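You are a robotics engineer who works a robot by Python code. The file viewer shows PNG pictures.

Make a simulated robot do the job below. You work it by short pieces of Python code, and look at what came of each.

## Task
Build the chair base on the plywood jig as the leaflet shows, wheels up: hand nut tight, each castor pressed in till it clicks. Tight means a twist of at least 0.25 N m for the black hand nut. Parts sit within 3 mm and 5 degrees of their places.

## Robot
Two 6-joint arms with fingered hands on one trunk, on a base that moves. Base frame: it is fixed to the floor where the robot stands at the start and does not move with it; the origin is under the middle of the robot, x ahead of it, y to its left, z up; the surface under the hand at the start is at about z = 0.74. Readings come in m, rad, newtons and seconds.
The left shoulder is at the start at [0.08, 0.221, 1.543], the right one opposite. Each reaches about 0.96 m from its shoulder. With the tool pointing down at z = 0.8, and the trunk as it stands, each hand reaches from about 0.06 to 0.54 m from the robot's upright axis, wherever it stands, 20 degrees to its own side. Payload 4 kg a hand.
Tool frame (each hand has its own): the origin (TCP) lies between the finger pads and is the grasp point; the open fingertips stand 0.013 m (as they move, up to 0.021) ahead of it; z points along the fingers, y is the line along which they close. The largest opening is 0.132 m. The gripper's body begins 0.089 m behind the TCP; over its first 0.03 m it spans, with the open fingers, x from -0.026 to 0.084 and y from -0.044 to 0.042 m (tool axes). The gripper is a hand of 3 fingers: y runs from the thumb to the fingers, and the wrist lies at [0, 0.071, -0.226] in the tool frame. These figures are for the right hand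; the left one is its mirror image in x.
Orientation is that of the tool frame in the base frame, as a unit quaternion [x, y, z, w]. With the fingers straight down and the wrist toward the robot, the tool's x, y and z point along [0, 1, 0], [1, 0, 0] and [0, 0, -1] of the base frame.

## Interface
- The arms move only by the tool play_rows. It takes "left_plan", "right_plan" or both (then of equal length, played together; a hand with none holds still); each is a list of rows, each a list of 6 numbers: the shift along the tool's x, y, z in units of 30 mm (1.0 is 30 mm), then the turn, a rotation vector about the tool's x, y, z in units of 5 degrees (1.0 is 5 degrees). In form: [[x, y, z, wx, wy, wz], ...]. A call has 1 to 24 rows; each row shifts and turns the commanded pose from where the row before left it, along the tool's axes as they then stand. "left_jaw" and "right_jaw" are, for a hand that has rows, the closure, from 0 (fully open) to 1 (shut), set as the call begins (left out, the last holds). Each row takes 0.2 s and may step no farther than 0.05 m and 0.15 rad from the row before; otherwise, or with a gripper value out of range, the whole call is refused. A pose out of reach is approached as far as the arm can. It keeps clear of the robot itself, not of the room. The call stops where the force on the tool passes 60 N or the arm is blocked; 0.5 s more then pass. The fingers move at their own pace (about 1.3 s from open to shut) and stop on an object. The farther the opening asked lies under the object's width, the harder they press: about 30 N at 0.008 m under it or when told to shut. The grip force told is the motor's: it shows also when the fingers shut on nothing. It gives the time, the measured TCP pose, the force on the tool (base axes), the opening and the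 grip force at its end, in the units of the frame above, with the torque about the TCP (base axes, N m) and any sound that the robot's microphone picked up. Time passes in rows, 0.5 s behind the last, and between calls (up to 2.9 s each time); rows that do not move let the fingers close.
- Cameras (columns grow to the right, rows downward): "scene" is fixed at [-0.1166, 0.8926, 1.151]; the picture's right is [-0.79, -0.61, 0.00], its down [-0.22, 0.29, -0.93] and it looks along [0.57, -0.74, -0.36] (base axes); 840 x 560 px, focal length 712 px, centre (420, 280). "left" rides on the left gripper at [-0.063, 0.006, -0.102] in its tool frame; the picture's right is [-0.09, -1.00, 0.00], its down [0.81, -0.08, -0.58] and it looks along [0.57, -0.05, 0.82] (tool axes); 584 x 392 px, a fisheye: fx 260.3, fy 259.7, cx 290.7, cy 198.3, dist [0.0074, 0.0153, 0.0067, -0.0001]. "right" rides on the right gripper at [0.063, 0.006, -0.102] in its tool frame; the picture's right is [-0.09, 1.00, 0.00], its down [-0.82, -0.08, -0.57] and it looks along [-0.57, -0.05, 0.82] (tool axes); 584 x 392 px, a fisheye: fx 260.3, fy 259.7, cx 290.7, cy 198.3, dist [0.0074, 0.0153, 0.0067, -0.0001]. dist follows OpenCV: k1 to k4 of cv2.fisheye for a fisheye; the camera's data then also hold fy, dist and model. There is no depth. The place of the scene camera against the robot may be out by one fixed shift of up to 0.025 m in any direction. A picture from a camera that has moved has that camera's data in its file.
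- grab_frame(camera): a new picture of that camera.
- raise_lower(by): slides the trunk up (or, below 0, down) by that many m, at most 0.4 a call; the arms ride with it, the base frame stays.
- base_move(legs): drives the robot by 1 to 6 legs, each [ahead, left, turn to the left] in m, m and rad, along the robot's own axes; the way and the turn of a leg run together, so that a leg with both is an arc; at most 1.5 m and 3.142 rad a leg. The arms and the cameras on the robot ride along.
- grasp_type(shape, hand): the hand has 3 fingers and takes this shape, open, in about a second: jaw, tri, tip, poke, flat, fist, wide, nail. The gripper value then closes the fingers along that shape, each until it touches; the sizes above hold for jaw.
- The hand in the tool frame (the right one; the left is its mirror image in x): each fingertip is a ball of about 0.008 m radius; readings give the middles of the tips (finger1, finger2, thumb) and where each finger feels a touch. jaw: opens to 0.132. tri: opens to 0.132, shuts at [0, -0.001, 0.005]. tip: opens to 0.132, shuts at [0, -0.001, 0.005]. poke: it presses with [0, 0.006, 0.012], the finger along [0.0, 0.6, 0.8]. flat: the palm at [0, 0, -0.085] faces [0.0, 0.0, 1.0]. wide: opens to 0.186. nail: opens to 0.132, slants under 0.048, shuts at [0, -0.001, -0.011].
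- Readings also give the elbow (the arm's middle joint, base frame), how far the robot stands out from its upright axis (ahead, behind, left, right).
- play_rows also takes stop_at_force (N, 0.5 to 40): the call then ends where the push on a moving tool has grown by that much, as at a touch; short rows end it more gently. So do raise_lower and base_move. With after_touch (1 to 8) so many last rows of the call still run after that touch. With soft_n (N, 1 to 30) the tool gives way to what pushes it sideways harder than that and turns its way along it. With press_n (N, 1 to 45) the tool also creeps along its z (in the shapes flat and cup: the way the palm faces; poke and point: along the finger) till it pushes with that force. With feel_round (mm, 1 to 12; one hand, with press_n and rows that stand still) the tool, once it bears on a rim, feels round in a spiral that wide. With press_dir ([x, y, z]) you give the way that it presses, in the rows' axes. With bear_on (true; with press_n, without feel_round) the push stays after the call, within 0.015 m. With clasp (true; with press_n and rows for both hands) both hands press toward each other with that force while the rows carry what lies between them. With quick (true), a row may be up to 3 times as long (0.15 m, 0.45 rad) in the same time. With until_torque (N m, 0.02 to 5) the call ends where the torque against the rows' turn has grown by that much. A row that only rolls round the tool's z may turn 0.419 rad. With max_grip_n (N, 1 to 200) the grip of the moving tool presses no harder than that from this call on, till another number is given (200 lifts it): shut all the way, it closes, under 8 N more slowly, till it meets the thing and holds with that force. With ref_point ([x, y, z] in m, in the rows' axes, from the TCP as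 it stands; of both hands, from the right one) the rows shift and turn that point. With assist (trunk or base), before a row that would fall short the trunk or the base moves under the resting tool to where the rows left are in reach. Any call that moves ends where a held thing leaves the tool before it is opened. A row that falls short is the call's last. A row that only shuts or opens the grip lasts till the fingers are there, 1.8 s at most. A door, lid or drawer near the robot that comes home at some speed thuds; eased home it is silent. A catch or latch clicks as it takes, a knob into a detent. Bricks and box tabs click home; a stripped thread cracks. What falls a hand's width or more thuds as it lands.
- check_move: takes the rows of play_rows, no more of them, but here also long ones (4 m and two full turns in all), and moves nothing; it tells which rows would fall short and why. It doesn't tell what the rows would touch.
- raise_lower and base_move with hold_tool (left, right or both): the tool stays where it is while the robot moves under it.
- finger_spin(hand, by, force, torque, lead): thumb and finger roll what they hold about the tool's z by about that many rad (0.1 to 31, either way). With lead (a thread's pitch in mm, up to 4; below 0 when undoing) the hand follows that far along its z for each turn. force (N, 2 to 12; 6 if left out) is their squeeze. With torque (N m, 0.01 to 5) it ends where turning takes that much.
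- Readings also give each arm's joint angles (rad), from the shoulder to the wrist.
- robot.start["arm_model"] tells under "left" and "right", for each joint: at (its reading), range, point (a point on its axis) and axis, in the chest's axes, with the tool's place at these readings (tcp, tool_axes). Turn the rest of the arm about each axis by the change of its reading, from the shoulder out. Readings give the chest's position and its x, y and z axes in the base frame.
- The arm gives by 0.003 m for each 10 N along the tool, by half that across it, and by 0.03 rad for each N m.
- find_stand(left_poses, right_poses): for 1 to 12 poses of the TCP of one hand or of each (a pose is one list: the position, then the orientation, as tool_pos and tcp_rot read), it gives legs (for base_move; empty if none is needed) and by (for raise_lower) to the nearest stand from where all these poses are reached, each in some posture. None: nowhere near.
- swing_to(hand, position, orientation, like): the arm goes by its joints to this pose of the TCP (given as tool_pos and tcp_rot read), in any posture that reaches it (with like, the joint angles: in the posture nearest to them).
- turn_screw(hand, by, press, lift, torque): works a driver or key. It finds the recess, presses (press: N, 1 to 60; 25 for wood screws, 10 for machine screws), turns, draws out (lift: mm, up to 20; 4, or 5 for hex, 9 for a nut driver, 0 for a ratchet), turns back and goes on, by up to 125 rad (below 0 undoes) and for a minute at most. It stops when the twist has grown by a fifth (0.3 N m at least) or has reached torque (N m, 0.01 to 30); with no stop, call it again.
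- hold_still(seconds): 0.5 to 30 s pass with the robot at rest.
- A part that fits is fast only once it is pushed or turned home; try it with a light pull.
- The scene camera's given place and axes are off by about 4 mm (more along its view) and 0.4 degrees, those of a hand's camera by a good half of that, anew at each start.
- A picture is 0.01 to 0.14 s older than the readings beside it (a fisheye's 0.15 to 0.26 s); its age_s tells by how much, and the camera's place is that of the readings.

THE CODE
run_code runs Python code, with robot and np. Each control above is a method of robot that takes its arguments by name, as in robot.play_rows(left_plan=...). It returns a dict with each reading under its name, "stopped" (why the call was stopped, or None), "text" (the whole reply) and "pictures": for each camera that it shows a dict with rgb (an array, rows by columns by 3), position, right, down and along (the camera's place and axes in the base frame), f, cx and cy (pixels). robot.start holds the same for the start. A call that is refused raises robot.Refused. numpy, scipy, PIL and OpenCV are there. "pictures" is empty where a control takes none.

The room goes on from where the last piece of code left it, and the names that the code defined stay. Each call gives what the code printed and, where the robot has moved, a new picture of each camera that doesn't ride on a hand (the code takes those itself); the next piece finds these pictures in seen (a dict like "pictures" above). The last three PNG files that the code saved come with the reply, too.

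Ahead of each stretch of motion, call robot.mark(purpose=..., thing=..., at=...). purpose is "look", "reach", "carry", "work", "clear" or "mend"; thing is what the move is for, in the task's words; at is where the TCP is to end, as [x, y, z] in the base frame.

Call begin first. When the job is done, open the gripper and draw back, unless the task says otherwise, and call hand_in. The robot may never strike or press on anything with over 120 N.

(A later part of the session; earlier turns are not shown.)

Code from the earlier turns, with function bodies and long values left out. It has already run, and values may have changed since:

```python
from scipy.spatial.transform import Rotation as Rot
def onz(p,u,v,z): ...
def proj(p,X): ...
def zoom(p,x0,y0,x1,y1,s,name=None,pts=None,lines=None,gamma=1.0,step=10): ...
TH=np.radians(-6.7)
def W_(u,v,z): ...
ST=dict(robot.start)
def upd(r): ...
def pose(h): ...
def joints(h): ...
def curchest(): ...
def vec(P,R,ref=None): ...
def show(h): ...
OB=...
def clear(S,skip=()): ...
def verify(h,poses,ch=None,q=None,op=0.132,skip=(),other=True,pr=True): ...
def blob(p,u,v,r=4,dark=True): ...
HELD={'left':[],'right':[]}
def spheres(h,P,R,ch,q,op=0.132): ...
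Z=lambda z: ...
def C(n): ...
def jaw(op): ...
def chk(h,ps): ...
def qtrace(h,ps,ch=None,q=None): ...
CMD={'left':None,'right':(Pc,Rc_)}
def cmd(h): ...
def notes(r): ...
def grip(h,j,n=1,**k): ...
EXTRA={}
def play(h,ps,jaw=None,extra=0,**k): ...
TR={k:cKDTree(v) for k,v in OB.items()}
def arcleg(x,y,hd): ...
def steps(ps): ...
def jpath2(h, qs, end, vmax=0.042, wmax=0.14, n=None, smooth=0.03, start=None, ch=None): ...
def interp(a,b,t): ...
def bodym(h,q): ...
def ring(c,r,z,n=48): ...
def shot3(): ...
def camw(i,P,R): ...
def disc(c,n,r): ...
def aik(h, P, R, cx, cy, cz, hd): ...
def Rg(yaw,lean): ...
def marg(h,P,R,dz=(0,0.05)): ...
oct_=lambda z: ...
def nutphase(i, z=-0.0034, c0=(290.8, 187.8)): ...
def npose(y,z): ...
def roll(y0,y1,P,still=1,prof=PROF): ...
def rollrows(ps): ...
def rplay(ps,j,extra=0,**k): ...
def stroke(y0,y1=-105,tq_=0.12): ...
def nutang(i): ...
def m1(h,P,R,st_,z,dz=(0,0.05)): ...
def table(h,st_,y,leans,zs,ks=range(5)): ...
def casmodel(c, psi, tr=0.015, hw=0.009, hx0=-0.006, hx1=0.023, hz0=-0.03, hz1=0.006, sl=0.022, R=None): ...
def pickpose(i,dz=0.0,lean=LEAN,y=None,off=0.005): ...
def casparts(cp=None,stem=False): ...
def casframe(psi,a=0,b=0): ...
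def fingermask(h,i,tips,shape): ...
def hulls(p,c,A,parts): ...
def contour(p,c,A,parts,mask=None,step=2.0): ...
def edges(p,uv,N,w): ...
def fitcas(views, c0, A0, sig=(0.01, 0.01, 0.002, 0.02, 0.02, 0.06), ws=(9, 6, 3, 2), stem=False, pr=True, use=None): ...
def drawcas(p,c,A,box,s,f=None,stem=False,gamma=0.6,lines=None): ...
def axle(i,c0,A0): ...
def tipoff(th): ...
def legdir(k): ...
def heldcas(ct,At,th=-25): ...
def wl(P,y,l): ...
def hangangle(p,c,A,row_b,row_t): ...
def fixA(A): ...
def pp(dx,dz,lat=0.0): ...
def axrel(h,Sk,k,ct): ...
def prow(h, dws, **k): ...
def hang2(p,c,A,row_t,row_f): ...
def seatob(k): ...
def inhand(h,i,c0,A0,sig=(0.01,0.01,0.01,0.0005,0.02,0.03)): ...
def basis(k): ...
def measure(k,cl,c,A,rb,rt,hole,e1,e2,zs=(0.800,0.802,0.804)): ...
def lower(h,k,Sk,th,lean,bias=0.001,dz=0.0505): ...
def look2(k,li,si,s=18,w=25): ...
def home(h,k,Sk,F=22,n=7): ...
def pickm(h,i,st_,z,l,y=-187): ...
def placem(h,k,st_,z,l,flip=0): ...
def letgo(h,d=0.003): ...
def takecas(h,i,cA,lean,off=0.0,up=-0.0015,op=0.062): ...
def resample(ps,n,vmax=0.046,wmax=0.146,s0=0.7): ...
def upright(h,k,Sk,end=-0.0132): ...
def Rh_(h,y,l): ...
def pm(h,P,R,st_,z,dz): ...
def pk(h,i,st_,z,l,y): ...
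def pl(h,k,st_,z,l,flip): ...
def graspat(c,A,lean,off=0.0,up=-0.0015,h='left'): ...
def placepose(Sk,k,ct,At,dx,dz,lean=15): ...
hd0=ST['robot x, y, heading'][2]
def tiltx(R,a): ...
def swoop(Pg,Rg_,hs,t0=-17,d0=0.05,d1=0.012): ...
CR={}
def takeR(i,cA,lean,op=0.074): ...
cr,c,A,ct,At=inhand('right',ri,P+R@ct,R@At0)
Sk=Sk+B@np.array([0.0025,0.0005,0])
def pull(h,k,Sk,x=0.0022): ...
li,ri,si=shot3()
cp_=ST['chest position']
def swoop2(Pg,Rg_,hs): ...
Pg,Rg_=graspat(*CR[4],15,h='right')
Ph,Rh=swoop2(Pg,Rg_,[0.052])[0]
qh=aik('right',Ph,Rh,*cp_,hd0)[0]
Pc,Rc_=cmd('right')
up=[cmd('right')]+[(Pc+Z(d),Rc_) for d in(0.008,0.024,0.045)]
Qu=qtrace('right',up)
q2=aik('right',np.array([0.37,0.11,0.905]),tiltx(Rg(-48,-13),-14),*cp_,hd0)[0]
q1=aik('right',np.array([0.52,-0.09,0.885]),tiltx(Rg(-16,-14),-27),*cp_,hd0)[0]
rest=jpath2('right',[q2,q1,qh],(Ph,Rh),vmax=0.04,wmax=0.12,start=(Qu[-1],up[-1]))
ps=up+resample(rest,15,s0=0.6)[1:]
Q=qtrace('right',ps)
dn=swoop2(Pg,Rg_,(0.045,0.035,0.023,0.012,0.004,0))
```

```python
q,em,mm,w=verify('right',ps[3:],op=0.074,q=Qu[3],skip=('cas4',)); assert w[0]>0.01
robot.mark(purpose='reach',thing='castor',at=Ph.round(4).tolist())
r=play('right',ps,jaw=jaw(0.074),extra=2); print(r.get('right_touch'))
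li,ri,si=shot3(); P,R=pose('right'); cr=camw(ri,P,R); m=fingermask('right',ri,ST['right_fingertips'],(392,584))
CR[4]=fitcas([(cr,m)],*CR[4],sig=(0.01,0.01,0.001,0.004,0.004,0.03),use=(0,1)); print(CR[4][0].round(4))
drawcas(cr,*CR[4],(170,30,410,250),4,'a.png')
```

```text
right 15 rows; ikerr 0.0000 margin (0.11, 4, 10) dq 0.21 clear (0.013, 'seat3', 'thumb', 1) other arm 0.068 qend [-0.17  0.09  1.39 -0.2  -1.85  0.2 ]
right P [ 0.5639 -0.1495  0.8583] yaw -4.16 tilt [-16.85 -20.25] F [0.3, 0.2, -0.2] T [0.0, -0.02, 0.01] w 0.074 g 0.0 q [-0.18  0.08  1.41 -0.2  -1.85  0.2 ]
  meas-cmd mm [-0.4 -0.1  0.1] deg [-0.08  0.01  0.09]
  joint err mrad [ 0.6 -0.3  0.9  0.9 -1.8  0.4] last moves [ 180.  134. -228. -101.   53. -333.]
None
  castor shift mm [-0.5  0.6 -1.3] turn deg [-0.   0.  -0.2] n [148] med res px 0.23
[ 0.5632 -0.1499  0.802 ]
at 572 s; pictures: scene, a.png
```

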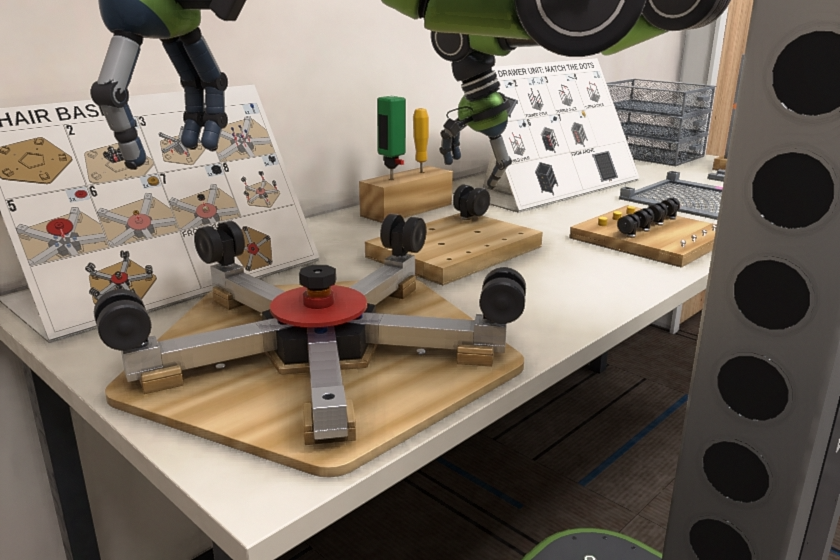

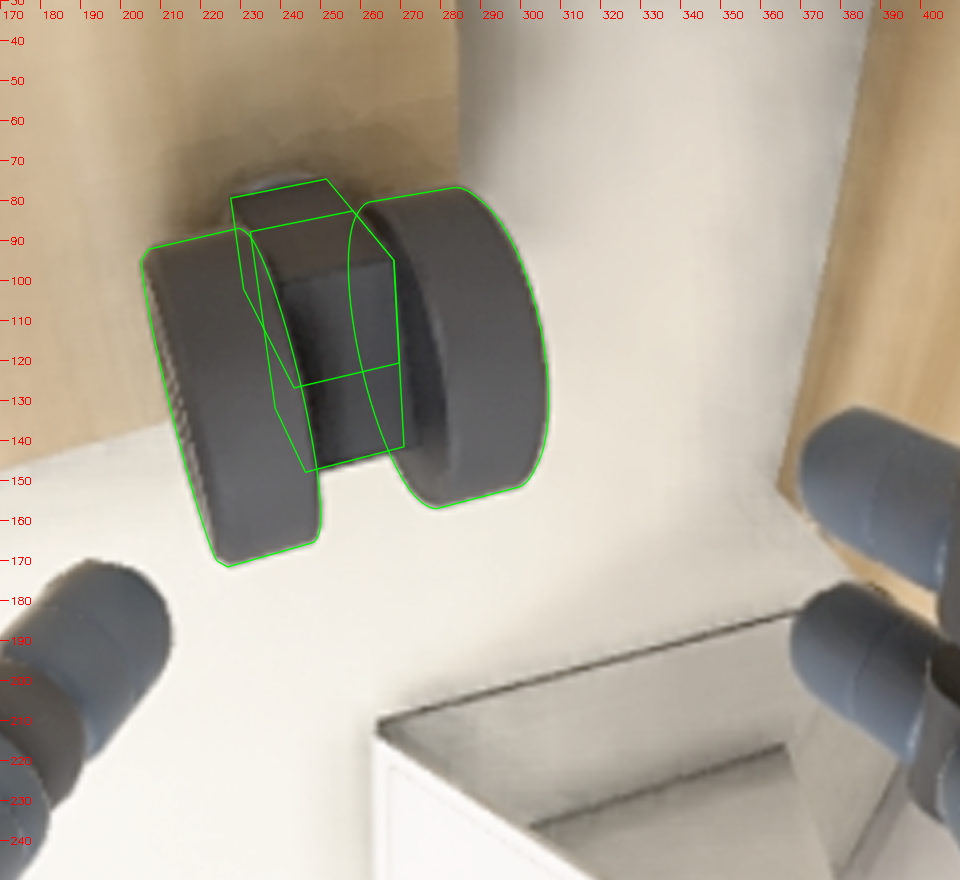

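```python
h='right'; Pg,Rg_=graspat(*CR[4],15,h=h); Pc,Rc_=cmd(h); Pg=Pg+np.array([-0.0014,0,0])
dn=swoop2(Pg,Rg_,(0.046,0.036,0.024,0.012,0.004,0)); e=Pc-Pg; e[2]=0
ps=[cmd(h)]+[(P+e*f,R) for (P,R),f in zip(dn,(0.6,0.2,0,0,0,0))]
steps(ps); q,em,mm,w=verify(h,ps,op=0.074); assert chk(h,ps) and w[0]>0.004
robot.mark(purpose='reach',thing='castor',at=Pg.round(4).tolist())
r=play(h,ps,extra=1); assert not r['stopped'] and r.get(h+'_touch') is None,r.get(h+'_touch')
P,R=pose(h); e=R.T@(CR[4][0]-P); print('axle in tool by readings',e.round(4),ST['chest position']); assert abs(e[1])<0.003 and abs(e[0])<0.004 and -0.002<e[2]<0.007
r=grip(h,1.0,n=2,max_grip_n=200); OB.pop('cas4',None); TR.pop('cas4',None)
li,ri,si=shot3(); cr,c,A,ct,At=inhand('right',ri,*CR[4])
drawcas(cr,c,A,(190,70,400,260),4,'a.png'); print(ST['trunk travel left (down, up)'])
```

```text
max step 0.012 m 0.105 rad
right 6 rows; ikerr 0.0000 margin (0.08, 4, 3) dq 0.23 clear (0.008, 'cas4', 'thumb', 1) other arm 0.304 qend [-0.14  0.48  0.63 -0.11 -1.85  0.25]
every row is in reach
right P [ 0.562  -0.1486  0.8046] yaw -7.28 tilt [-15.03   1.77] F [0.8, -0.3, -0.1] T [0.05, -0.02, 0.01] w 0.074 g 0.0 q [-0.14  0.45  0.7  -0.11 -1.87  0.25]
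  meas-cmd mm [-0.4  0.2 -0.3] deg [-0.02 -0.15 -0.13]
  joint err mrad [-1.7 -4.   6.  -1.  -0.2  2.8] last moves [  14.  190. -401.   34.   75.   24.]
axle in tool by readings [-0.0004  0.0013  0.0028] [0.0945, 0.1206, 1.5217]
right P [ 0.5624 -0.1487  0.8041] yaw -7.28 tilt [-15.03   1.77] F [0.1, -0.5, 0.1] T [-0.01, 0.02, -0.01] w 0.0452 g 30.2 q [-0.14  0.45  0.7  -0.11 -1.87  0.25]
  tips [[0.012, 0.0315, 0.0051], [-0.012, 0.0314, 0.0052], [0.0001, -0.029, 0.0026]] touch [[0.0123, 0.0267, 0.0045], [-0.0123, 0.0267, 0.0048], [0.0003, -0.0227, 0.0036]]
  castor shift mm [0.7 1.2 0.6] turn deg [ 0.  -0.5 -0.2] n [112] med res px 0.24
  axle [ 0.5638 -0.1487  0.8026] in tool [0.0005 0.0014 0.0014] axis [ 0.992 -0.129  0.008]
[-0.774, 0.066]
at 576 s; pictures: scene, a.png
```

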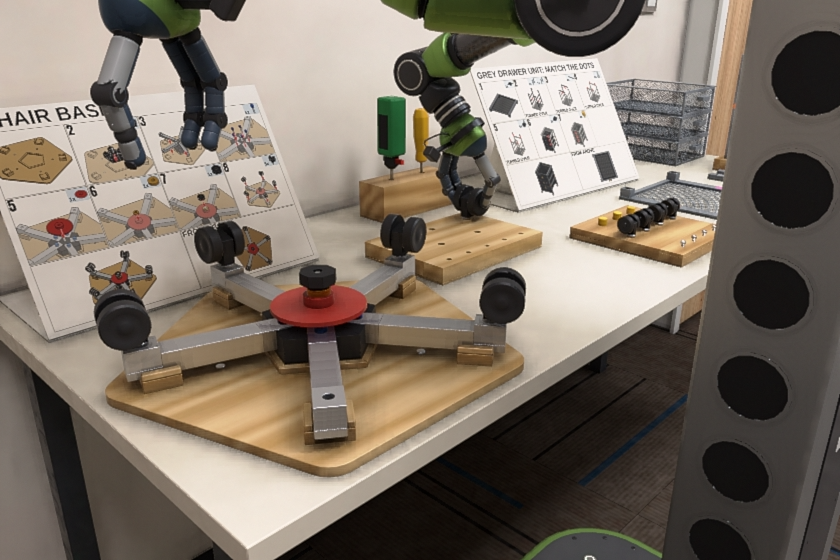

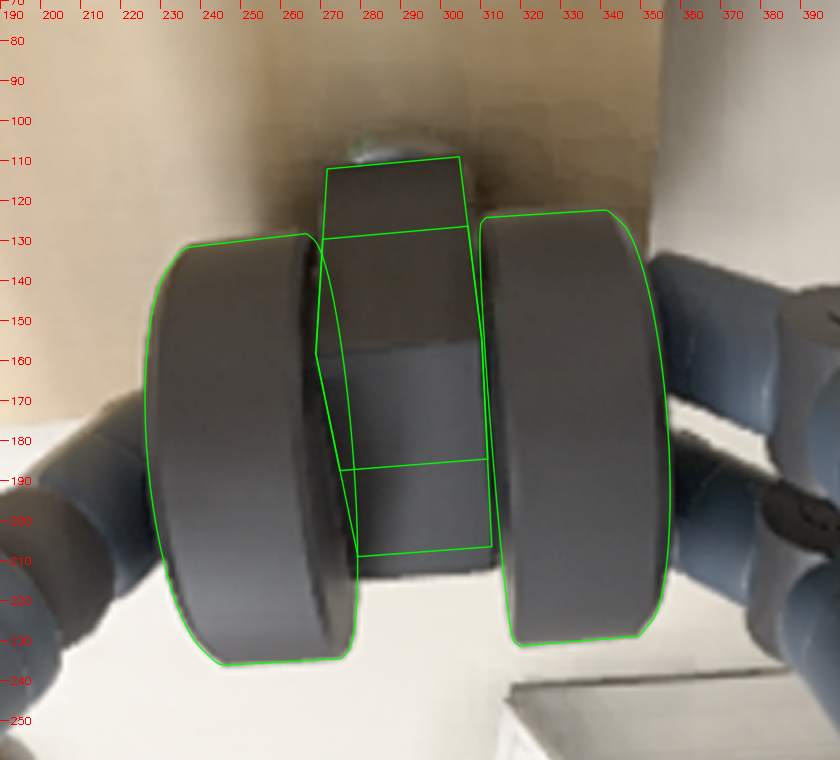

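```python
HELD['right']=heldcas(ct,At,-28)
bx,by,bh=ST['robot x, y, heading']; E=W_(0.08,0.21,0); Eh=np.radians(35)+TH; print(E,Eh,arcleg(E[0],E[1],Eh))
def ride(X,t,inv=False):
    # pose X carried by the base from here, a share t of the leg
    l=arcleg(E[0],E[1],Eh); a=l[2]*t; s=(np.sin(a/2)/(a/2) if a>1e-6 else 1)*t; p=np.array([bx,by,0])+Rot.from_euler('z',bh+a/2).apply([l[0]*s,l[1]*s,0]); Rz=Rot.from_euler('z',a).as_matrix(); o=np.array([bx,by,0])
    return (o+Rz.T@(X[0]-p),Rz.T@X[1]) if inv else (p+Rz@(X[0]-o),Rz@X[1])
DZ=0.055; c0,Rc0=curchest(); ch2=(c0+Z(DZ),Rc0)
Sg=EXTRA['S2']+[0.001,0.002,0.0]
Pl,Rl=placepose(Sg,2,ct,At,0.012,0.0527+0.024,16); post=(Pl+Z(0.04),Rl); pre=ride(post,1,True); print(vec(*pre,190))
Pc,Rc_=cmd('right'); st0=(Pc+Z(DZ),Rc_); q0=joints('right')
qe=aik('right',*pre,*ch2[0],hd0)[0]; print(qe.round(2),bodym('right',qe))
qa=aik('right',np.array([0.53,-0.11,0.895]),tiltx(Rg(25,-14),-12),*ch2[0],hd0)[0]; qb=aik('right',np.array([0.46,0.05,0.94]),Rg(110,-14),*ch2[0],hd0)[0]; print(qa.round(2),qb.round(2))
qa=q0+(qe-q0)*0.2; qa[2]+=0.12; qa[1]-=0.0; qa[4]=-1.80
qb=q0+(qe-q0)*0.6; qb[2]+=0.22; qb[4]-=0.2
for via in([qe],[qa,qb,qe]):
    ps=jpath2('right',via,pre,vmax=0.046,wmax=0.146,start=(q0,st0),ch=ch2); steps(ps); verify('right',ps,ch=ch2,op=0.05,other=False)
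    Q=qtrace('right',ps,ch2); print(np.c_[np.array([p[0] for p in ps]),Q,[bodym('right',q) for q in Q],[np.degrees(np.arcsin((p[1]@At)[2,0])) for p in ps],[np.degrees(np.arccos(-p[1][2,2])) for p in ps]][::2].round(2))
for t in np.linspace(0,1,6):
    chx=ride(ch2,t); X=ride(pre,t); Lp=ride((pose('left')[0]+Z(DZ),pose('left')[1]),t)
    SL=spheres('left',*Lp,chx,joints('left'),0.066)
    print(round(t,1),X[0].round(3),clear(spheres('right',*X,chx,qe,0.05)),Lp[0].round(3),clear(SL),'cam',min(np.linalg.norm(s[0]-[-0.1166,0.8926,1.151])-s[1] for s in SL).round(3))
```

```text
[0.104  0.1992 0.    ] 0.4939281783143952 [np.float64(0.0252), np.float64(0.0728), np.float64(0.6079)]
[  0.4228   0.2463   0.9209 192.1948  15.7048   3.0704]
[-1.02 -0.07  1.56 -0.35 -0.81 -2.19] 0.06095718080412646
[-0.27  0.02  1.42 -0.36 -1.86 -0.25] [-0.83 -0.18  1.74 -0.73 -1.62 -1.13]
max step 0.025 m 0.142 rad
right 27 rows; ikerr 0.0000 margin (0.17, 4, 1) dq 0.10 clear (0.001, 'seat4', 'held', 17) other arm 9.000 qend [-1.02 -0.05  1.55 -0.35 -0.82 -2.2 ]
[[ 0.56 -0.15  0.86 -0.14  0.47  0.65 -0.11 -1.85  0.25  0.28  0.31 15.  ]
 [ 0.58 -0.12  0.85 -0.19  0.44  0.7  -0.12 -1.8   0.12  0.26  3.37 10.91]
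 [ 0.59 -0.07  0.85 -0.26  0.4   0.78 -0.14 -1.72 -0.08  0.25  8.66  9.84]
 [ 0.6  -0.02  0.85 -0.33  0.35  0.85 -0.16 -1.64 -0.28  0.23 14.23 14.09]
 [ 0.6   0.02  0.85 -0.4   0.31  0.93 -0.18 -1.55 -0.47  0.21 19.57 19.32]
 [ 0.59  0.07  0.85 -0.47  0.27  1.   -0.2  -1.47 -0.66  0.19 24.12 23.91]
 [ 0.57  0.1   0.86 -0.54  0.23  1.07 -0.22 -1.39 -0.85  0.18 27.37 27.39]
 [ 0.55  0.14  0.87 -0.61  0.19  1.14 -0.24 -1.31 -1.04  0.16 28.84 29.57]
 [ 0.53  0.17  0.87 -0.67  0.15  1.2  -0.26 -1.23 -1.23  0.01 28.22 30.35]
 [ 0.5   0.19  0.88 -0.74  0.11  1.27 -0.27 -1.15 -1.42  0.02 25.51 29.73]
 [ 0.48  0.21  0.89 -0.81  0.07  1.34 -0.29 -1.07 -1.61  0.03 20.94 27.76]
 [ 0.46  0.22  0.9  -0.88  0.03  1.41 -0.31 -0.98 -1.81  0.03 14.92 24.57]
 [ 0.44  0.24  0.91 -0.95 -0.01  1.48 -0.33 -0.9  -2.    0.04  7.91 20.48]
 [ 0.43  0.24  0.92 -1.01 -0.05  1.54 -0.34 -0.83 -2.17  0.05  1.34 16.7 ]]
max step 0.027 m 0.142 rad
right 27 rows; ikerr 0.0000 margin (0.16, 4, 1) dq 0.10 clear (0.035, 'block', 'held', 0) other arm 9.000 qend [-1.02 -0.05  1.55 -0.35 -0.82 -2.2 ]
[[ 0.56 -0.15  0.86 -0.14  0.47  0.65 -0.11 -1.85  0.25  0.28  0.31 15.  ]
 [ 0.58 -0.12  0.86 -0.19  0.44  0.75 -0.12 -1.84  0.11  0.26  3.15 10.83]
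 [ 0.6  -0.07  0.88 -0.26  0.39  0.88 -0.14 -1.82 -0.09  0.24  8.28  9.47]
 [ 0.61 -0.02  0.89 -0.33  0.35  1.   -0.16 -1.78 -0.3   0.23 13.68 13.53]
 [ 0.61  0.03  0.9  -0.41  0.3   1.11 -0.18 -1.73 -0.49  0.21 19.43 19.18]
 [ 0.61  0.08  0.92 -0.48  0.26  1.21 -0.2  -1.66 -0.69  0.19 24.68 24.53]
 [ 0.6   0.12  0.94 -0.54  0.22  1.31 -0.22 -1.59 -0.88  0.17 28.22 28.57]
 [ 0.57  0.15  0.95 -0.61  0.18  1.38 -0.24 -1.5  -1.07  0.16 29.27 30.74]
 [ 0.55  0.18  0.95 -0.68  0.14  1.43 -0.26 -1.41 -1.26  0.02 27.83 30.85]
 [ 0.52  0.2   0.94 -0.75  0.1   1.47 -0.28 -1.31 -1.45  0.02 24.63 29.6 ]
 [ 0.49  0.22  0.94 -0.82  0.06  1.5  -0.3  -1.2  -1.64  0.03 19.91 27.39]
 [ 0.47  0.23  0.94 -0.89  0.02  1.52 -0.31 -1.08 -1.82  0.04 13.97 24.23]
 [ 0.44  0.24  0.93 -0.95 -0.01  1.54 -0.33 -0.96 -2.01  0.05  7.26 20.32]
 [ 0.43  0.25  0.92 -1.01 -0.05  1.55 -0.34 -0.84 -2.17  0.05  1.21 16.69]]
0.0 [0.423 0.246 0.921] (0.072, 'plate', 'held') [0.441 0.53  1.074] (9, '', '') cam 0.59
0.2 [0.411 0.3   0.921] (0.036, 'nut', 'held') [0.395 0.583 1.074] (9, '', '') cam 0.542
0.4 [0.393 0.351 0.921] (0.033, 'nut', 'held') [0.343 0.631 1.074] (9, '', '') cam 0.47
0.6 [0.37  0.4   0.921] (0.064, 'nut', 'held') [0.285 0.672 1.074] (9, '', '') cam 0.397
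0.8 [0.34  0.446 0.921] (0.073, 'leg2', 'held') [0.223 0.705 1.074] (9, '', '') cam 0.324
1.0 [0.305 0.488 0.921] (0.065, 'leg2', 'held') [0.157 0.731 1.074] (9, '', '') cam 0.252
at 576 s; pictures: none, as the robot has not moved
```

```python
Rz_=lambda a:Rot.from_euler('z',a,degrees=True).as_matrix()
pre=(pre[0]+[0.0,-0.005,0.005],Rz_(-24)@pre[1]); post=ride(pre,1)
vias=[(np.array([0.555,-0.11,0.872]),tiltx(Rg(22,-15),-4)),(np.array([0.535,-0.03,0.915]),Rg(66,-15)),(np.array([0.49,0.11,0.94]),Rg(118,-15.5)),pre]
qs=[aik('right',*v_,*ch2[0],hd0)[0] for v_ in vias]; print(np.array(qs).round(2))
ps=jpath2('right',qs,pre,vmax=0.046,wmax=0.07,start=(q0,st0),ch=ch2); ps=resample(ps,24,wmax=0.148,s0=0.6)
steps(ps); verify('right',ps,ch=ch2,op=0.05,other=False); verify('right',ps,ch=ch2,op=0.05,other=False,skip=('block',))
Q=qtrace('right',ps,ch2); print(np.c_[np.array([p[0] for p in ps]),Q,[bodym('right',q) for q in Q],[np.degrees(np.arcsin((p[1]@At)[2,0])) for p in ps],[np.degrees(np.arccos(-p[1][2,2])) for p in ps]][::2].round(2))
for t in np.linspace(0,1,11): print(round(t,1),clear(spheres('right',*ride(pre,t),ride(ch2,t),Q[-1],0.05)),end=' ')
PS2=ps
```

```text
[[-0.28  0.22  1.08 -0.36 -1.88 -0.14]
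 [-0.54  0.06  1.41 -0.64 -1.85 -0.69]
 [-0.89 -0.06  1.61 -0.74 -1.54 -1.17]
 [-1.12 -0.05  1.56 -0.65 -1.08 -1.64]]
cost 20.8 rows 22.7
max step 0.023 m 0.135 rad
right 24 rows; ikerr 0.0000 margin (0.13, 4, 3) dq 0.11 clear (0.028, 'seat4', 'held', 18) other arm 9.000 qend [-1.12 -0.04  1.55 -0.64 -1.08 -1.65]
right 24 rows; ikerr 0.0000 margin (0.13, 4, 3) dq 0.11 clear (0.028, 'seat4', 'held', 18) other arm 9.000 qend [-1.12 -0.04  1.55 -0.64 -1.08 -1.65]
[[ 0.56 -0.15  0.86 -0.14  0.47  0.65 -0.11 -1.85  0.25  0.28  0.31 15.  ]
 [ 0.56 -0.14  0.86 -0.19  0.36  0.84 -0.22 -1.87  0.09  0.24  2.49 14.9 ]
 [ 0.55 -0.12  0.87 -0.27  0.25  1.03 -0.34 -1.88 -0.11  0.2   3.8  15.33]
 [ 0.55 -0.09  0.88 -0.35  0.18  1.18 -0.46 -1.87 -0.31  0.17  3.52 15.9 ]
 [ 0.54 -0.07  0.9  -0.45  0.12  1.3  -0.56 -1.86 -0.51  0.04  1.96 16.02]
 [ 0.53 -0.03  0.91 -0.55  0.07  1.4  -0.64 -1.84 -0.7   0.04  0.17 14.87]
 [ 0.52  0.01  0.92 -0.66  0.02  1.49 -0.69 -1.78 -0.86  0.05 -0.06 14.35]
 [ 0.51  0.05  0.93 -0.77 -0.02  1.56 -0.72 -1.69 -0.99  0.05  0.32 15.11]
 [ 0.49  0.09  0.94 -0.86 -0.05  1.6  -0.74 -1.58 -1.13  0.06  0.34 15.45]
 [ 0.48  0.14  0.94 -0.95 -0.05  1.6  -0.73 -1.46 -1.27  0.06  0.34 15.03]
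 [ 0.46  0.18  0.94 -1.02 -0.05  1.59 -0.71 -1.32 -1.42  0.06  0.54 15.08]
 [ 0.44  0.22  0.93 -1.08 -0.04  1.57 -0.67 -1.17 -1.57  0.05  0.39 15.6 ]
 [ 0.42  0.24  0.93 -1.12 -0.04  1.55 -0.64 -1.08 -1.65  0.05  0.   16.  ]]
0.0 (0.078, 'plate', 'held') 0.1 (0.058, 'nut', 'held') 0.2 (0.039, 'nut', 'held') 0.3 (0.03, 'nut', 'held') 0.4 (0.032, 'nut', 'held') 0.5 (0.045, 'nut', 'held') 0.6 (0.063, 'nut', 'held') 0.7 (0.078, 'leg2', 'held') 0.8 (0.078, 'leg2', 'held') 0.9 (0.071, 'leg2', 'held') 1.0 (0.07, 'leg2', 'held')
at 576 s; pictures: none, as the robot has not moved
```

```python
robot.mark(purpose='carry',thing='castor',at=Pl.round(4).tolist())
r=upd(robot.raise_lower(by=DZ)); CMD['left']=CMD['right']=None; notes(r); show('right'); print(ST['chest position'],r.get('right_touch'))
assert ST['right_gripper_width']>0.04 and not r['stopped']
c1=cmd('right'); d0=c1[0]-PS2[0][0]; print(d0.round(4)); assert np.linalg.norm(d0)<0.006
ps=[c1]+[(P+d0*(1-j/24),R) for j,(P,R) in enumerate(PS2)][1:]; steps(ps); ch=curchest()
q,em,mm,w=verify('right',ps,op=0.05); assert chk('right',ps) and w[0]>0.015
r=play('right',ps); print(r.get('right_touch'),ST['chest position'])
```

```text
right P [ 0.5625 -0.1486  0.859 ] yaw -7.28 tilt [-14.95   1.85] F [-0.4, 0.6, -0.1] T [0.02, 0.0, 0.05] w 0.0452 g 29.7 q [-0.14  0.45  0.7  -0.11 -1.87  0.25]
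[0.0957, 0.1194, 1.5753] [[0.0116, 0.0271, 0.0047], [-0.0123, 0.027, 0.0044], [0.0003, -0.023, 0.0031]]
[-0.0001 -0.0003 -0.    ]
max step 0.023 m 0.135 rad
right 24 rows; ikerr 0.0000 margin (0.13, 4, 2) dq 0.11 clear (0.028, 'seat4', 'held', 18) other arm 0.100 qend [-1.12 -0.04  1.55 -0.64 -1.09 -1.65]
every row is in reach
right P [0.4236 0.2409 0.9262] yaw 168.37 tilt [15.68 -3.23] F [0.7, -0.1, -0.3] T [0.0, 0.02, 0.03] w 0.0451 g 30.1 q [-1.12 -0.04  1.56 -0.64 -1.09 -1.66]
  meas-cmd mm [ 0.8 -0.4  0.3] deg [0.17 0.08 0.35]
  joint err mrad [  6.4   0.7   1.2  10.2   3.2 -12. ] last moves [ -67.    4.  -30.   48.  165. -158.]
[[0.0121, 0.0272, 0.0051], [-0.0117, 0.0264, 0.0057], [-0.0003, -0.0228, 0.0032]] [0.0932, 0.1211, 1.5745]
at 582 s; pictures: scene
```

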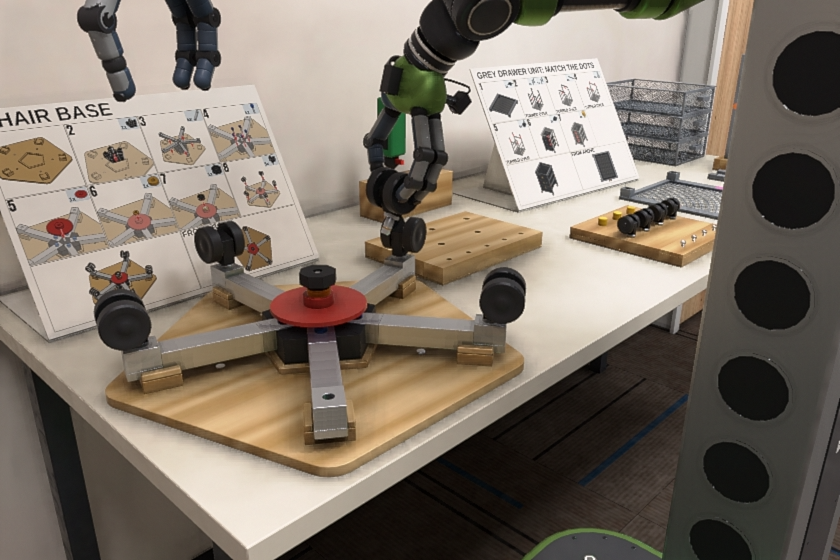

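```python
robot.mark(purpose='carry',thing='castor',at=Pl.round(4).tolist())
r=upd(robot.base_move(legs=[[float(x) for x in arcleg(E[0],E[1],Eh)]])); CMD['left']=CMD['right']=None; notes(r); print(r['stopped'],ST['robot x, y, heading'],ST['chest position']); show('right'); show('left')
li,ri,si=shot3(); P,R=pose('right'); cr,c,A,ct,At=inhand('right',ri,P+R@ct,R@At)
zoom(cr,190,20,400,260,4,'a.png',gamma=0.8,pts=[Sg])
```

```text
None [0.1036, 0.1972, 0.491] [0.1046, 0.1966, 1.5754]
right P [0.3062 0.4831 0.9261] yaw 203.07 tilt [14.74  6.24] F [-0.5, -0.1, -0.6] T [0.0, -0.02, 0.02] w 0.0451 g 29.2 q [-1.12 -0.05  1.57 -0.64 -1.09 -1.66]
left P [0.1545 0.7321 1.0752] yaw -40.20 tilt [-0.1   0.21] F [-0.1, 0.1, 0.7] T [0.0, 0.03, -0.02] w 0.0655 g 0.1 q [ 0.59 -0.2   2.18 -0.7  -1.75 -1.99]
  castor shift mm [ 0.   0.2 -0.4] turn deg [-0.   0.1 -0.5] n [122] med res px 0.24
  axle [0.3049 0.4826 0.9242] in tool [0.0005 0.0014 0.0018] axis [-0.925 -0.38   0.004]
at 585 s; pictures: scene, a.png
```

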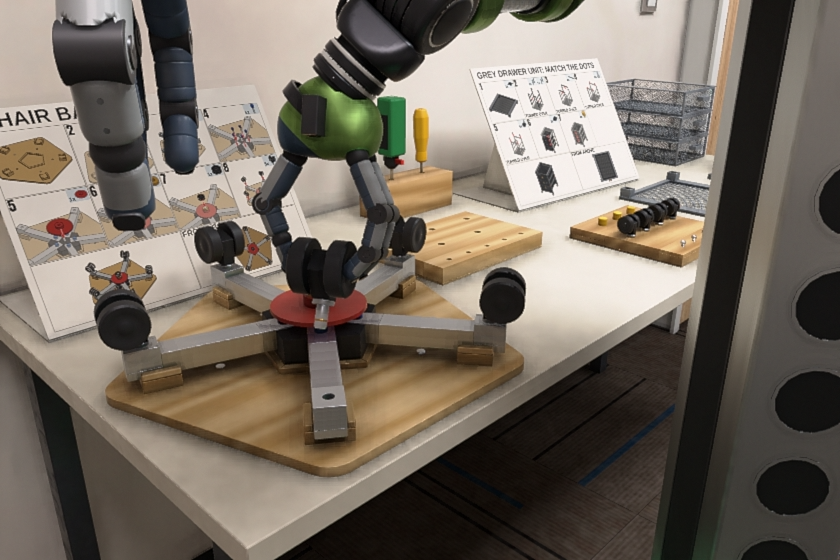

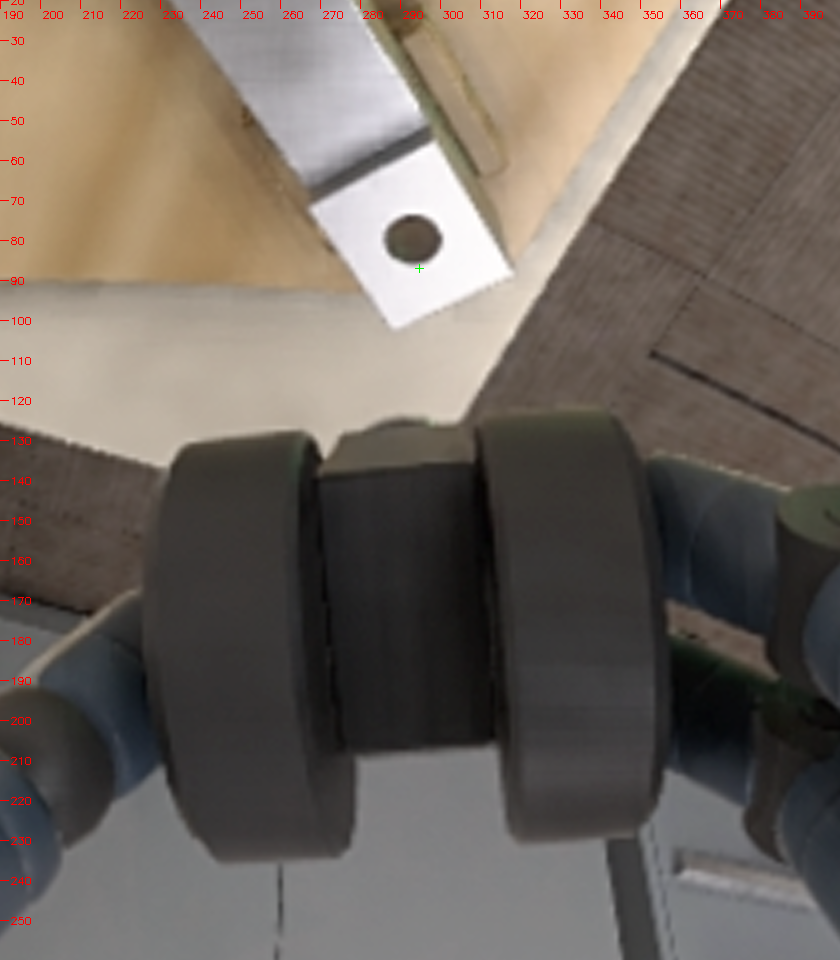

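```python
hp=blob(cr,293.2,79.5,r=10); Sk=onz(cr,*hp,0.8025); print(hp,Sk.round(4),Sg)
cs=[onz(cr,*uv,0.8025) for uv in((267.3,71.5),(298.7,55.3),(318.5,88.0),(288.7,102.2))]; print('edge dir',np.degrees(np.arctan2(*(cs[1]-cs[0]+cs[2]-cs[3])[[1,0]])),legdir(2)+90-360,'W',np.linalg.norm(cs[1]-cs[0]),np.linalg.norm(cs[2]-cs[3]))
print(hangangle(cr,c,A,127.0,136.8))
Pl,Rl=placepose(Sk,2,ct,At,0.0135,0.0527+0.022,16); c1=cmd('right')
ps=[c1]+[(c1[0]+np.r_[(Pl-c1[0])[:2]*min(1,f*1.3),(Pl-c1[0])[2]*f],interp(c1,(Pl,Rl),min(1,f*1.15))[1]) for f in(0.12,0.36,0.6,0.8,0.94,1)]
steps(ps); ch=curchest(); q,em,mm,w=verify('right',ps,op=0.05); assert chk('right',ps) and w[0]>0.012
r=play('right',ps,extra=2)
li,ri,si=shot3(); P,R=pose('right'); cr,c,A,ct,At=inhand('right',ri,P+R@ct,R@At)
zoom(cr,245,70,330,170,10,'a.png',gamma=0.9,pts=[Sk])
u=proj(C(si),np.array([EXTRA['S2']]))[0]; print(u); zoom(C(si),u[0]-35,u[1]-55,u[0]+35,u[1]+15,14,'b.png',gamma=0.8,step=5)
```

```text
(np.float64(293.14), np.float64(79.8)) [0.2984 0.4887 0.8025] [0.2951 0.4949 0.8027]
edge dir -133.33111130828473 -133.18 W 0.02896104132450818 0.0292682577787162
(np.float64(-28.601645296310288), array([0.6, 1.1]))
max step 0.011 m 0.118 rad
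right 6 rows; ikerr 0.0000 margin (0.77, 0, 1) dq 0.15 clear (0.023, 'leg2', 'held', 6) other arm 0.102 qend [-1.   -0.04  1.41 -0.36 -0.69 -2.19]
every row is in reach
right P [0.3101 0.4805 0.8795] yaw 227.34 tilt [10.9  11.79] F [0.3, 0.0, -0.3] T [0.02, 0.0, -0.02] w 0.0451 g 29.8 q [-1.   -0.05  1.43 -0.36 -0.7  -2.19]
  meas-cmd mm [0.9 0.  0.4] deg [-0.21 -0.08  0.16]
  joint err mrad [ 3.7  1.2  0.5  6.1 -3.5 -3.9] last moves [  38.   12.  -69.  112.  121. -192.]
  castor shift mm [ 0.1  0.  -0.1] turn deg [-0.  -0.2  0.5] n [115] med res px 0.25
  axle [0.3093 0.4796 0.8775] in tool [0.0006 0.0012 0.0019] axis [-0.681 -0.732  0.007]
[328.58   396.7552]
at 586 s; pictures: scene, a.png, b.png
```

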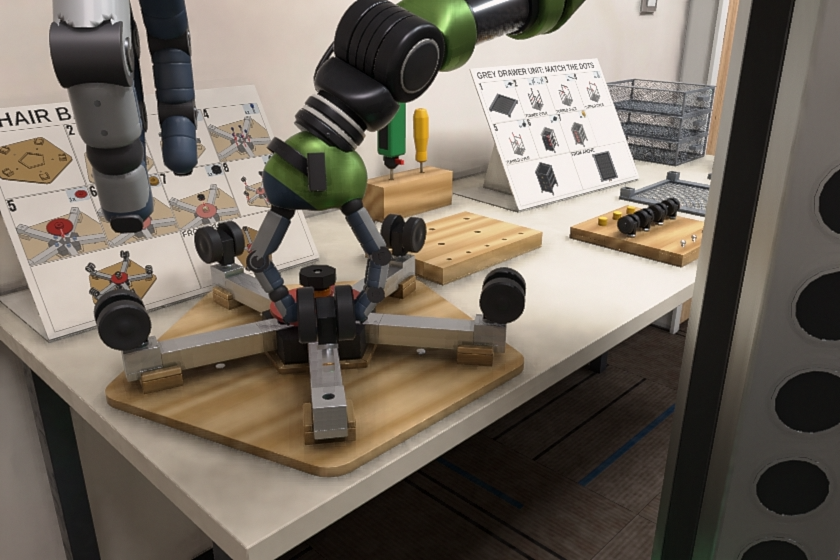

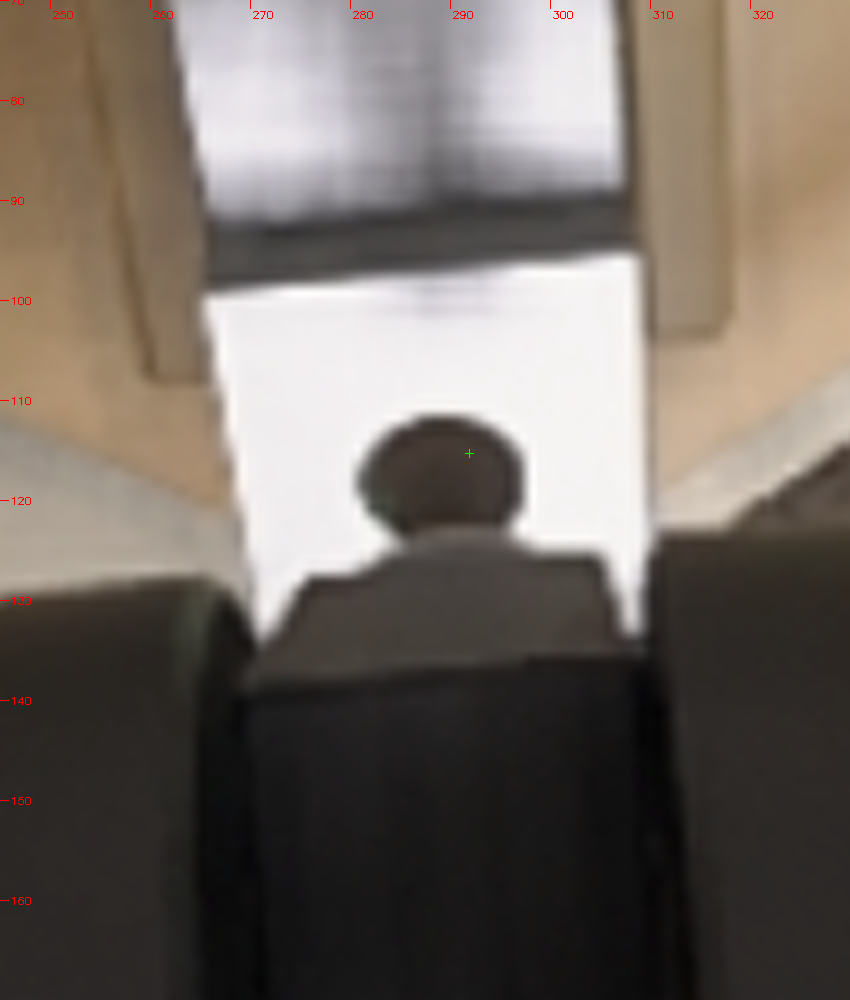

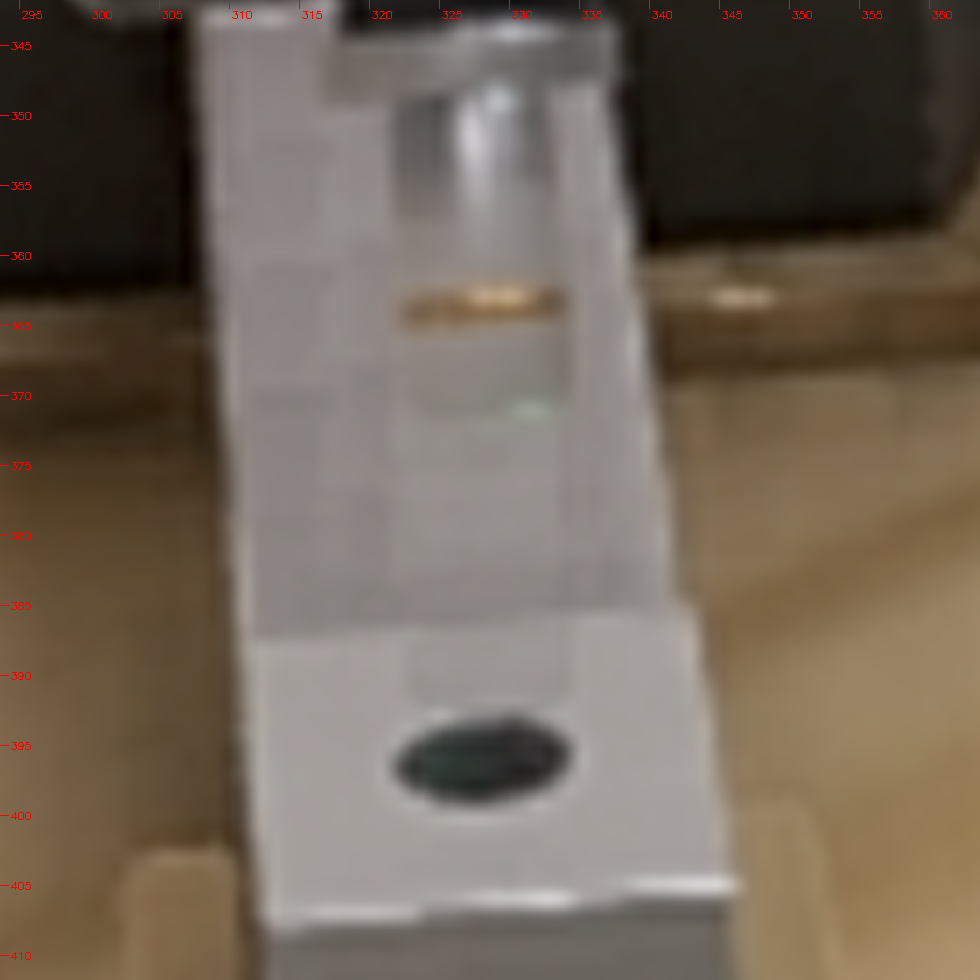

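```python
hp=(289.0,118.1)
th=measure(2,cr,c,A,126.5,137.3,hp,(265.3,99.5),(309.0,95.3))
Sm=onz(C(si),328.1,396.1,0.8027); Sk=onz(cr,*hp,0.803); off=Sm-Sk; print(off.round(4))
A2=A@Rot.from_euler('x',th,degrees=True).as_matrix()
drawcas(C(si),c+off,A2,(285,275,370,410),7,'b.png',stem=True,gamma=0.7,lines=[ring(Sm,0.006,Sm[2])])
eL=[onz(cr,*uv,0.803) for uv in((265.3,99.5),(309.0,95.3))]; EOFF=Sk-(eL[0]+eL[1])/2; print(basis(2).T@EOFF)
```

```text
hang -28.0 [0.4 0.6]
0.8 [0.2973 0.4931 0.8   ] W 0.03 edge dir -132.8 axle-S [0.0016 0.018  0.0775] tip-S [0.002  0.0049 0.0273]
0.802 [0.2982 0.4921 0.802 ] W 0.0296 edge dir -132.8 axle-S [0.0015 0.0167 0.0755] tip-S [0.002  0.0036 0.0253]
0.804 [0.2991 0.4911 0.804 ] W 0.0292 edge dir -132.8 axle-S [0.0015 0.0154 0.0735] tip-S [0.0019 0.0023 0.0233]
[-0.0034  0.0007 -0.0003]
[-0.0003 -0.0173  0.    ]
at 586 s; pictures: b.png
```

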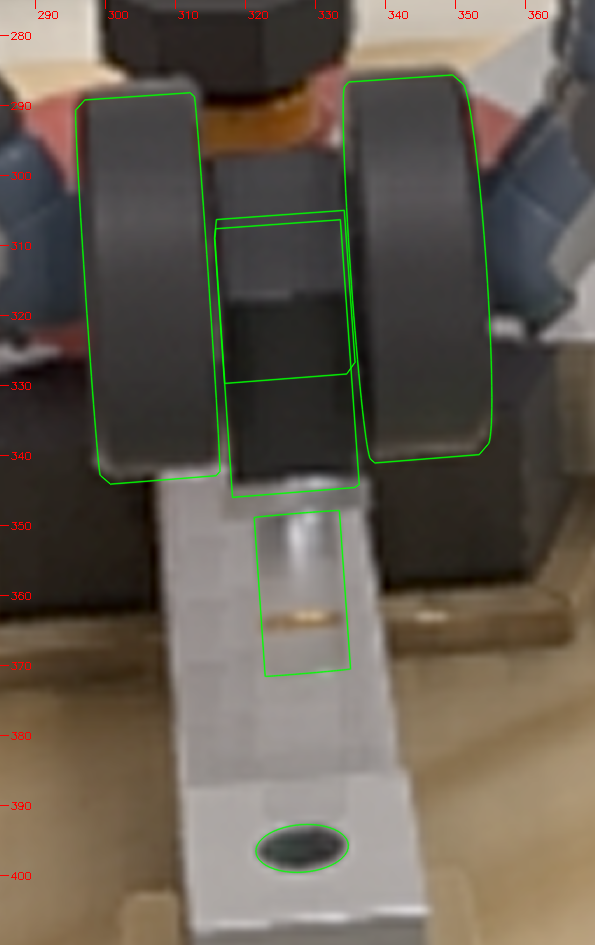

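```python
B=basis(2); Sk=onz(cr,*hp,0.8025)+B@np.array([0,0.0015,0]); Sk[2]=0.803
dx=lower('right',2,Sk,th,16,bias=0.0011,dz=0.0515)
li,ri,si=shot3(); look2(2,ri,si,w=25)
P,R=pose('right'); cr=camw(ri,P,R)
zoom(cr,250,100,330,150,12,'c.png',gamma=0.9,step=5)
```

```text
dx 0.0127 turn [ 0.1 -0.1 -0.5]
every row is in reach
right P [0.3103 0.4828 0.8556] yaw 226.87 tilt [11.03 11.34] F [0.0, 0.1, -0.9] T [-0.02, -0.03, 0.01] w 0.0452 g 30.0 q [-1.   -0.02  1.33 -0.42 -0.63 -2.11]
  meas-cmd mm [ 1.2 -0.2 -0.7] deg [-0.26 -0.18 -0.08]
  joint err mrad [ 1.7  2.3 -3.6 -2.  -3.5  2.3] last moves [ -0.   9. -36. -14.  25.  18.]
[-0.0003  0.0134  0.0506]
at 588 s; pictures: scene, a.png, b.png, c.png
```

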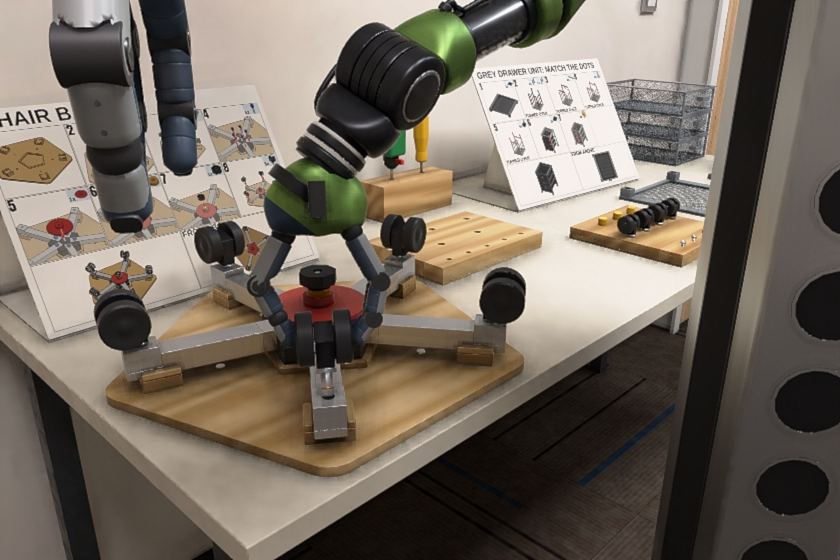

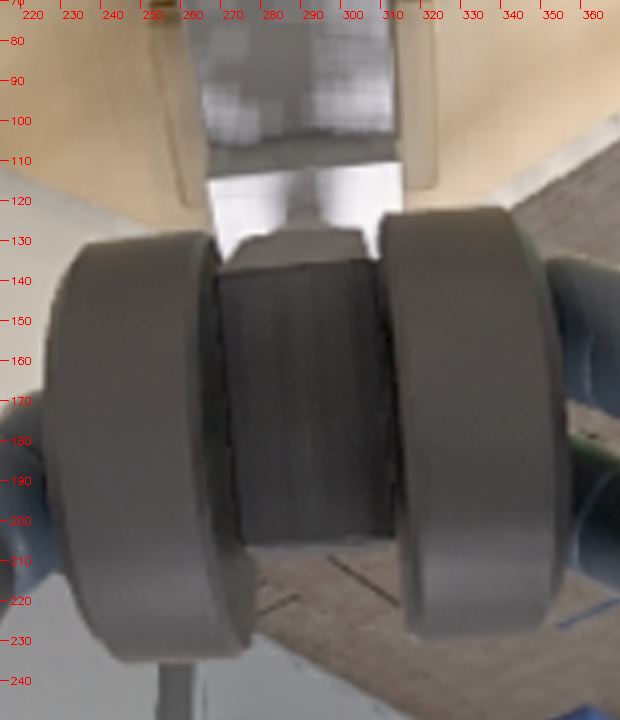

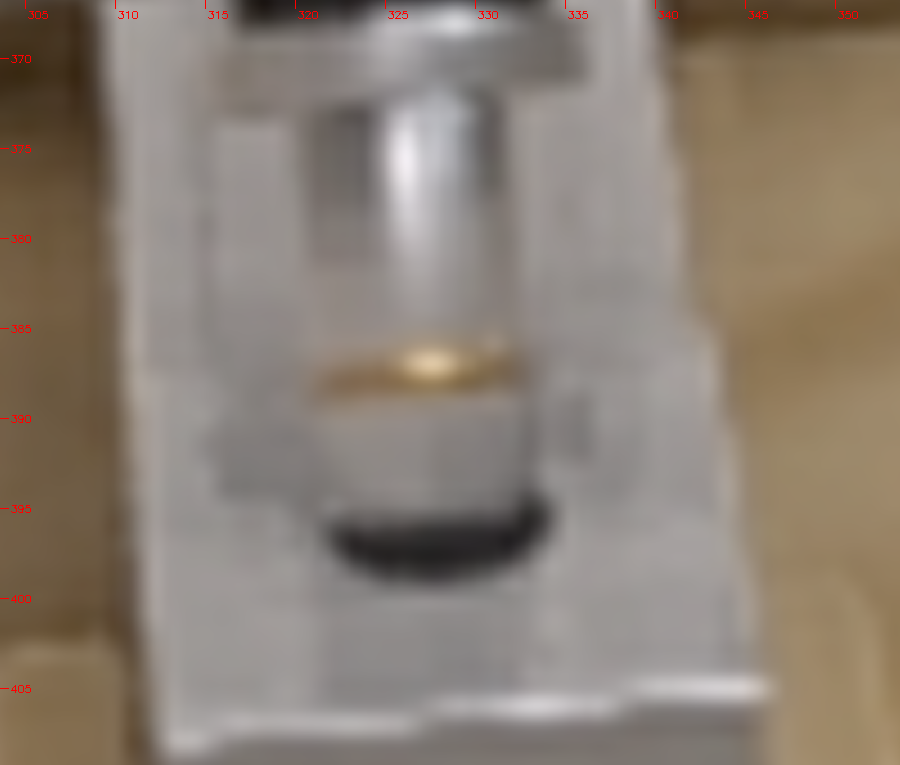

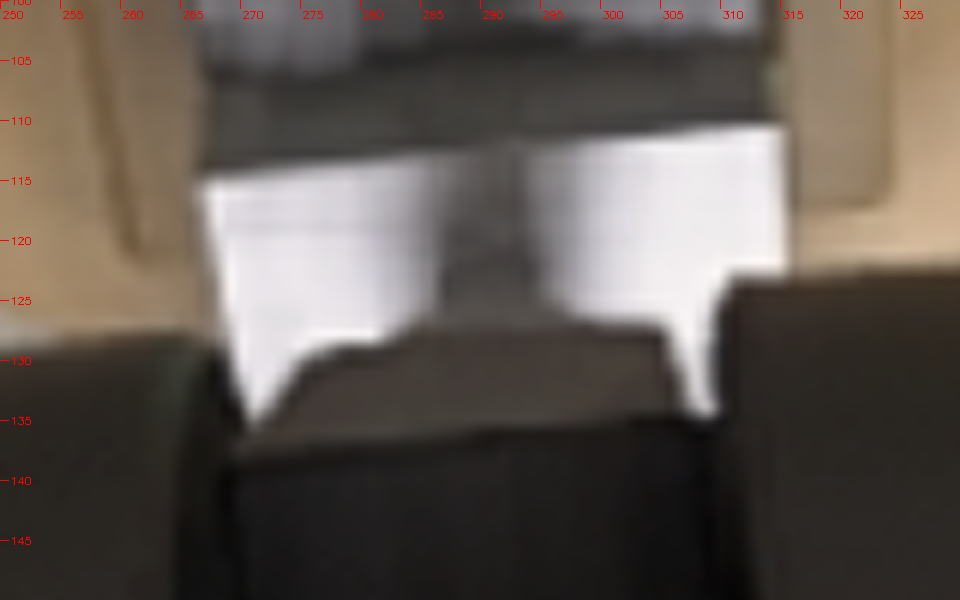

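```python
Sk=Sk+B@np.array([0.0006,0,0])
a=upright('right',2,Sk,end=-0.0142)
if a[2]<0.047:
    r=home('right',2,Sk,n=8)
li,ri,si=shot3(); look2(2,ri,si,w=28)
```

```text
travel [ 0.0007 -0.0271  0.    ]
right P [0.2905 0.5015 0.8465] yaw 226.98 tilt [11.09 11.21] F [0.4, -0.5, -0.6] T [-0.03, -0.03, 0.01] w 0.045 g 29.7 q [-1.06  0.04  1.23 -0.5  -0.62 -2.  ]
[-0.001  -0.0138  0.0415] [-0.11, -0.27, -0.73] None
  >> heard: snap
right P [0.2888 0.5024 0.8327] yaw 227.09 tilt [11.46 11.56] F [2.0, -5.3, 21.0] T [-0.11, 0.14, 0.03] w 0.047 g 29.7 q [-1.06  0.06  1.16 -0.53 -0.57 -1.96]
[-0.0005 -0.0157  0.0277] [0.21, -3.2, 12.09] None snap
at 593 s; pictures: scene, a.png, b.png
```

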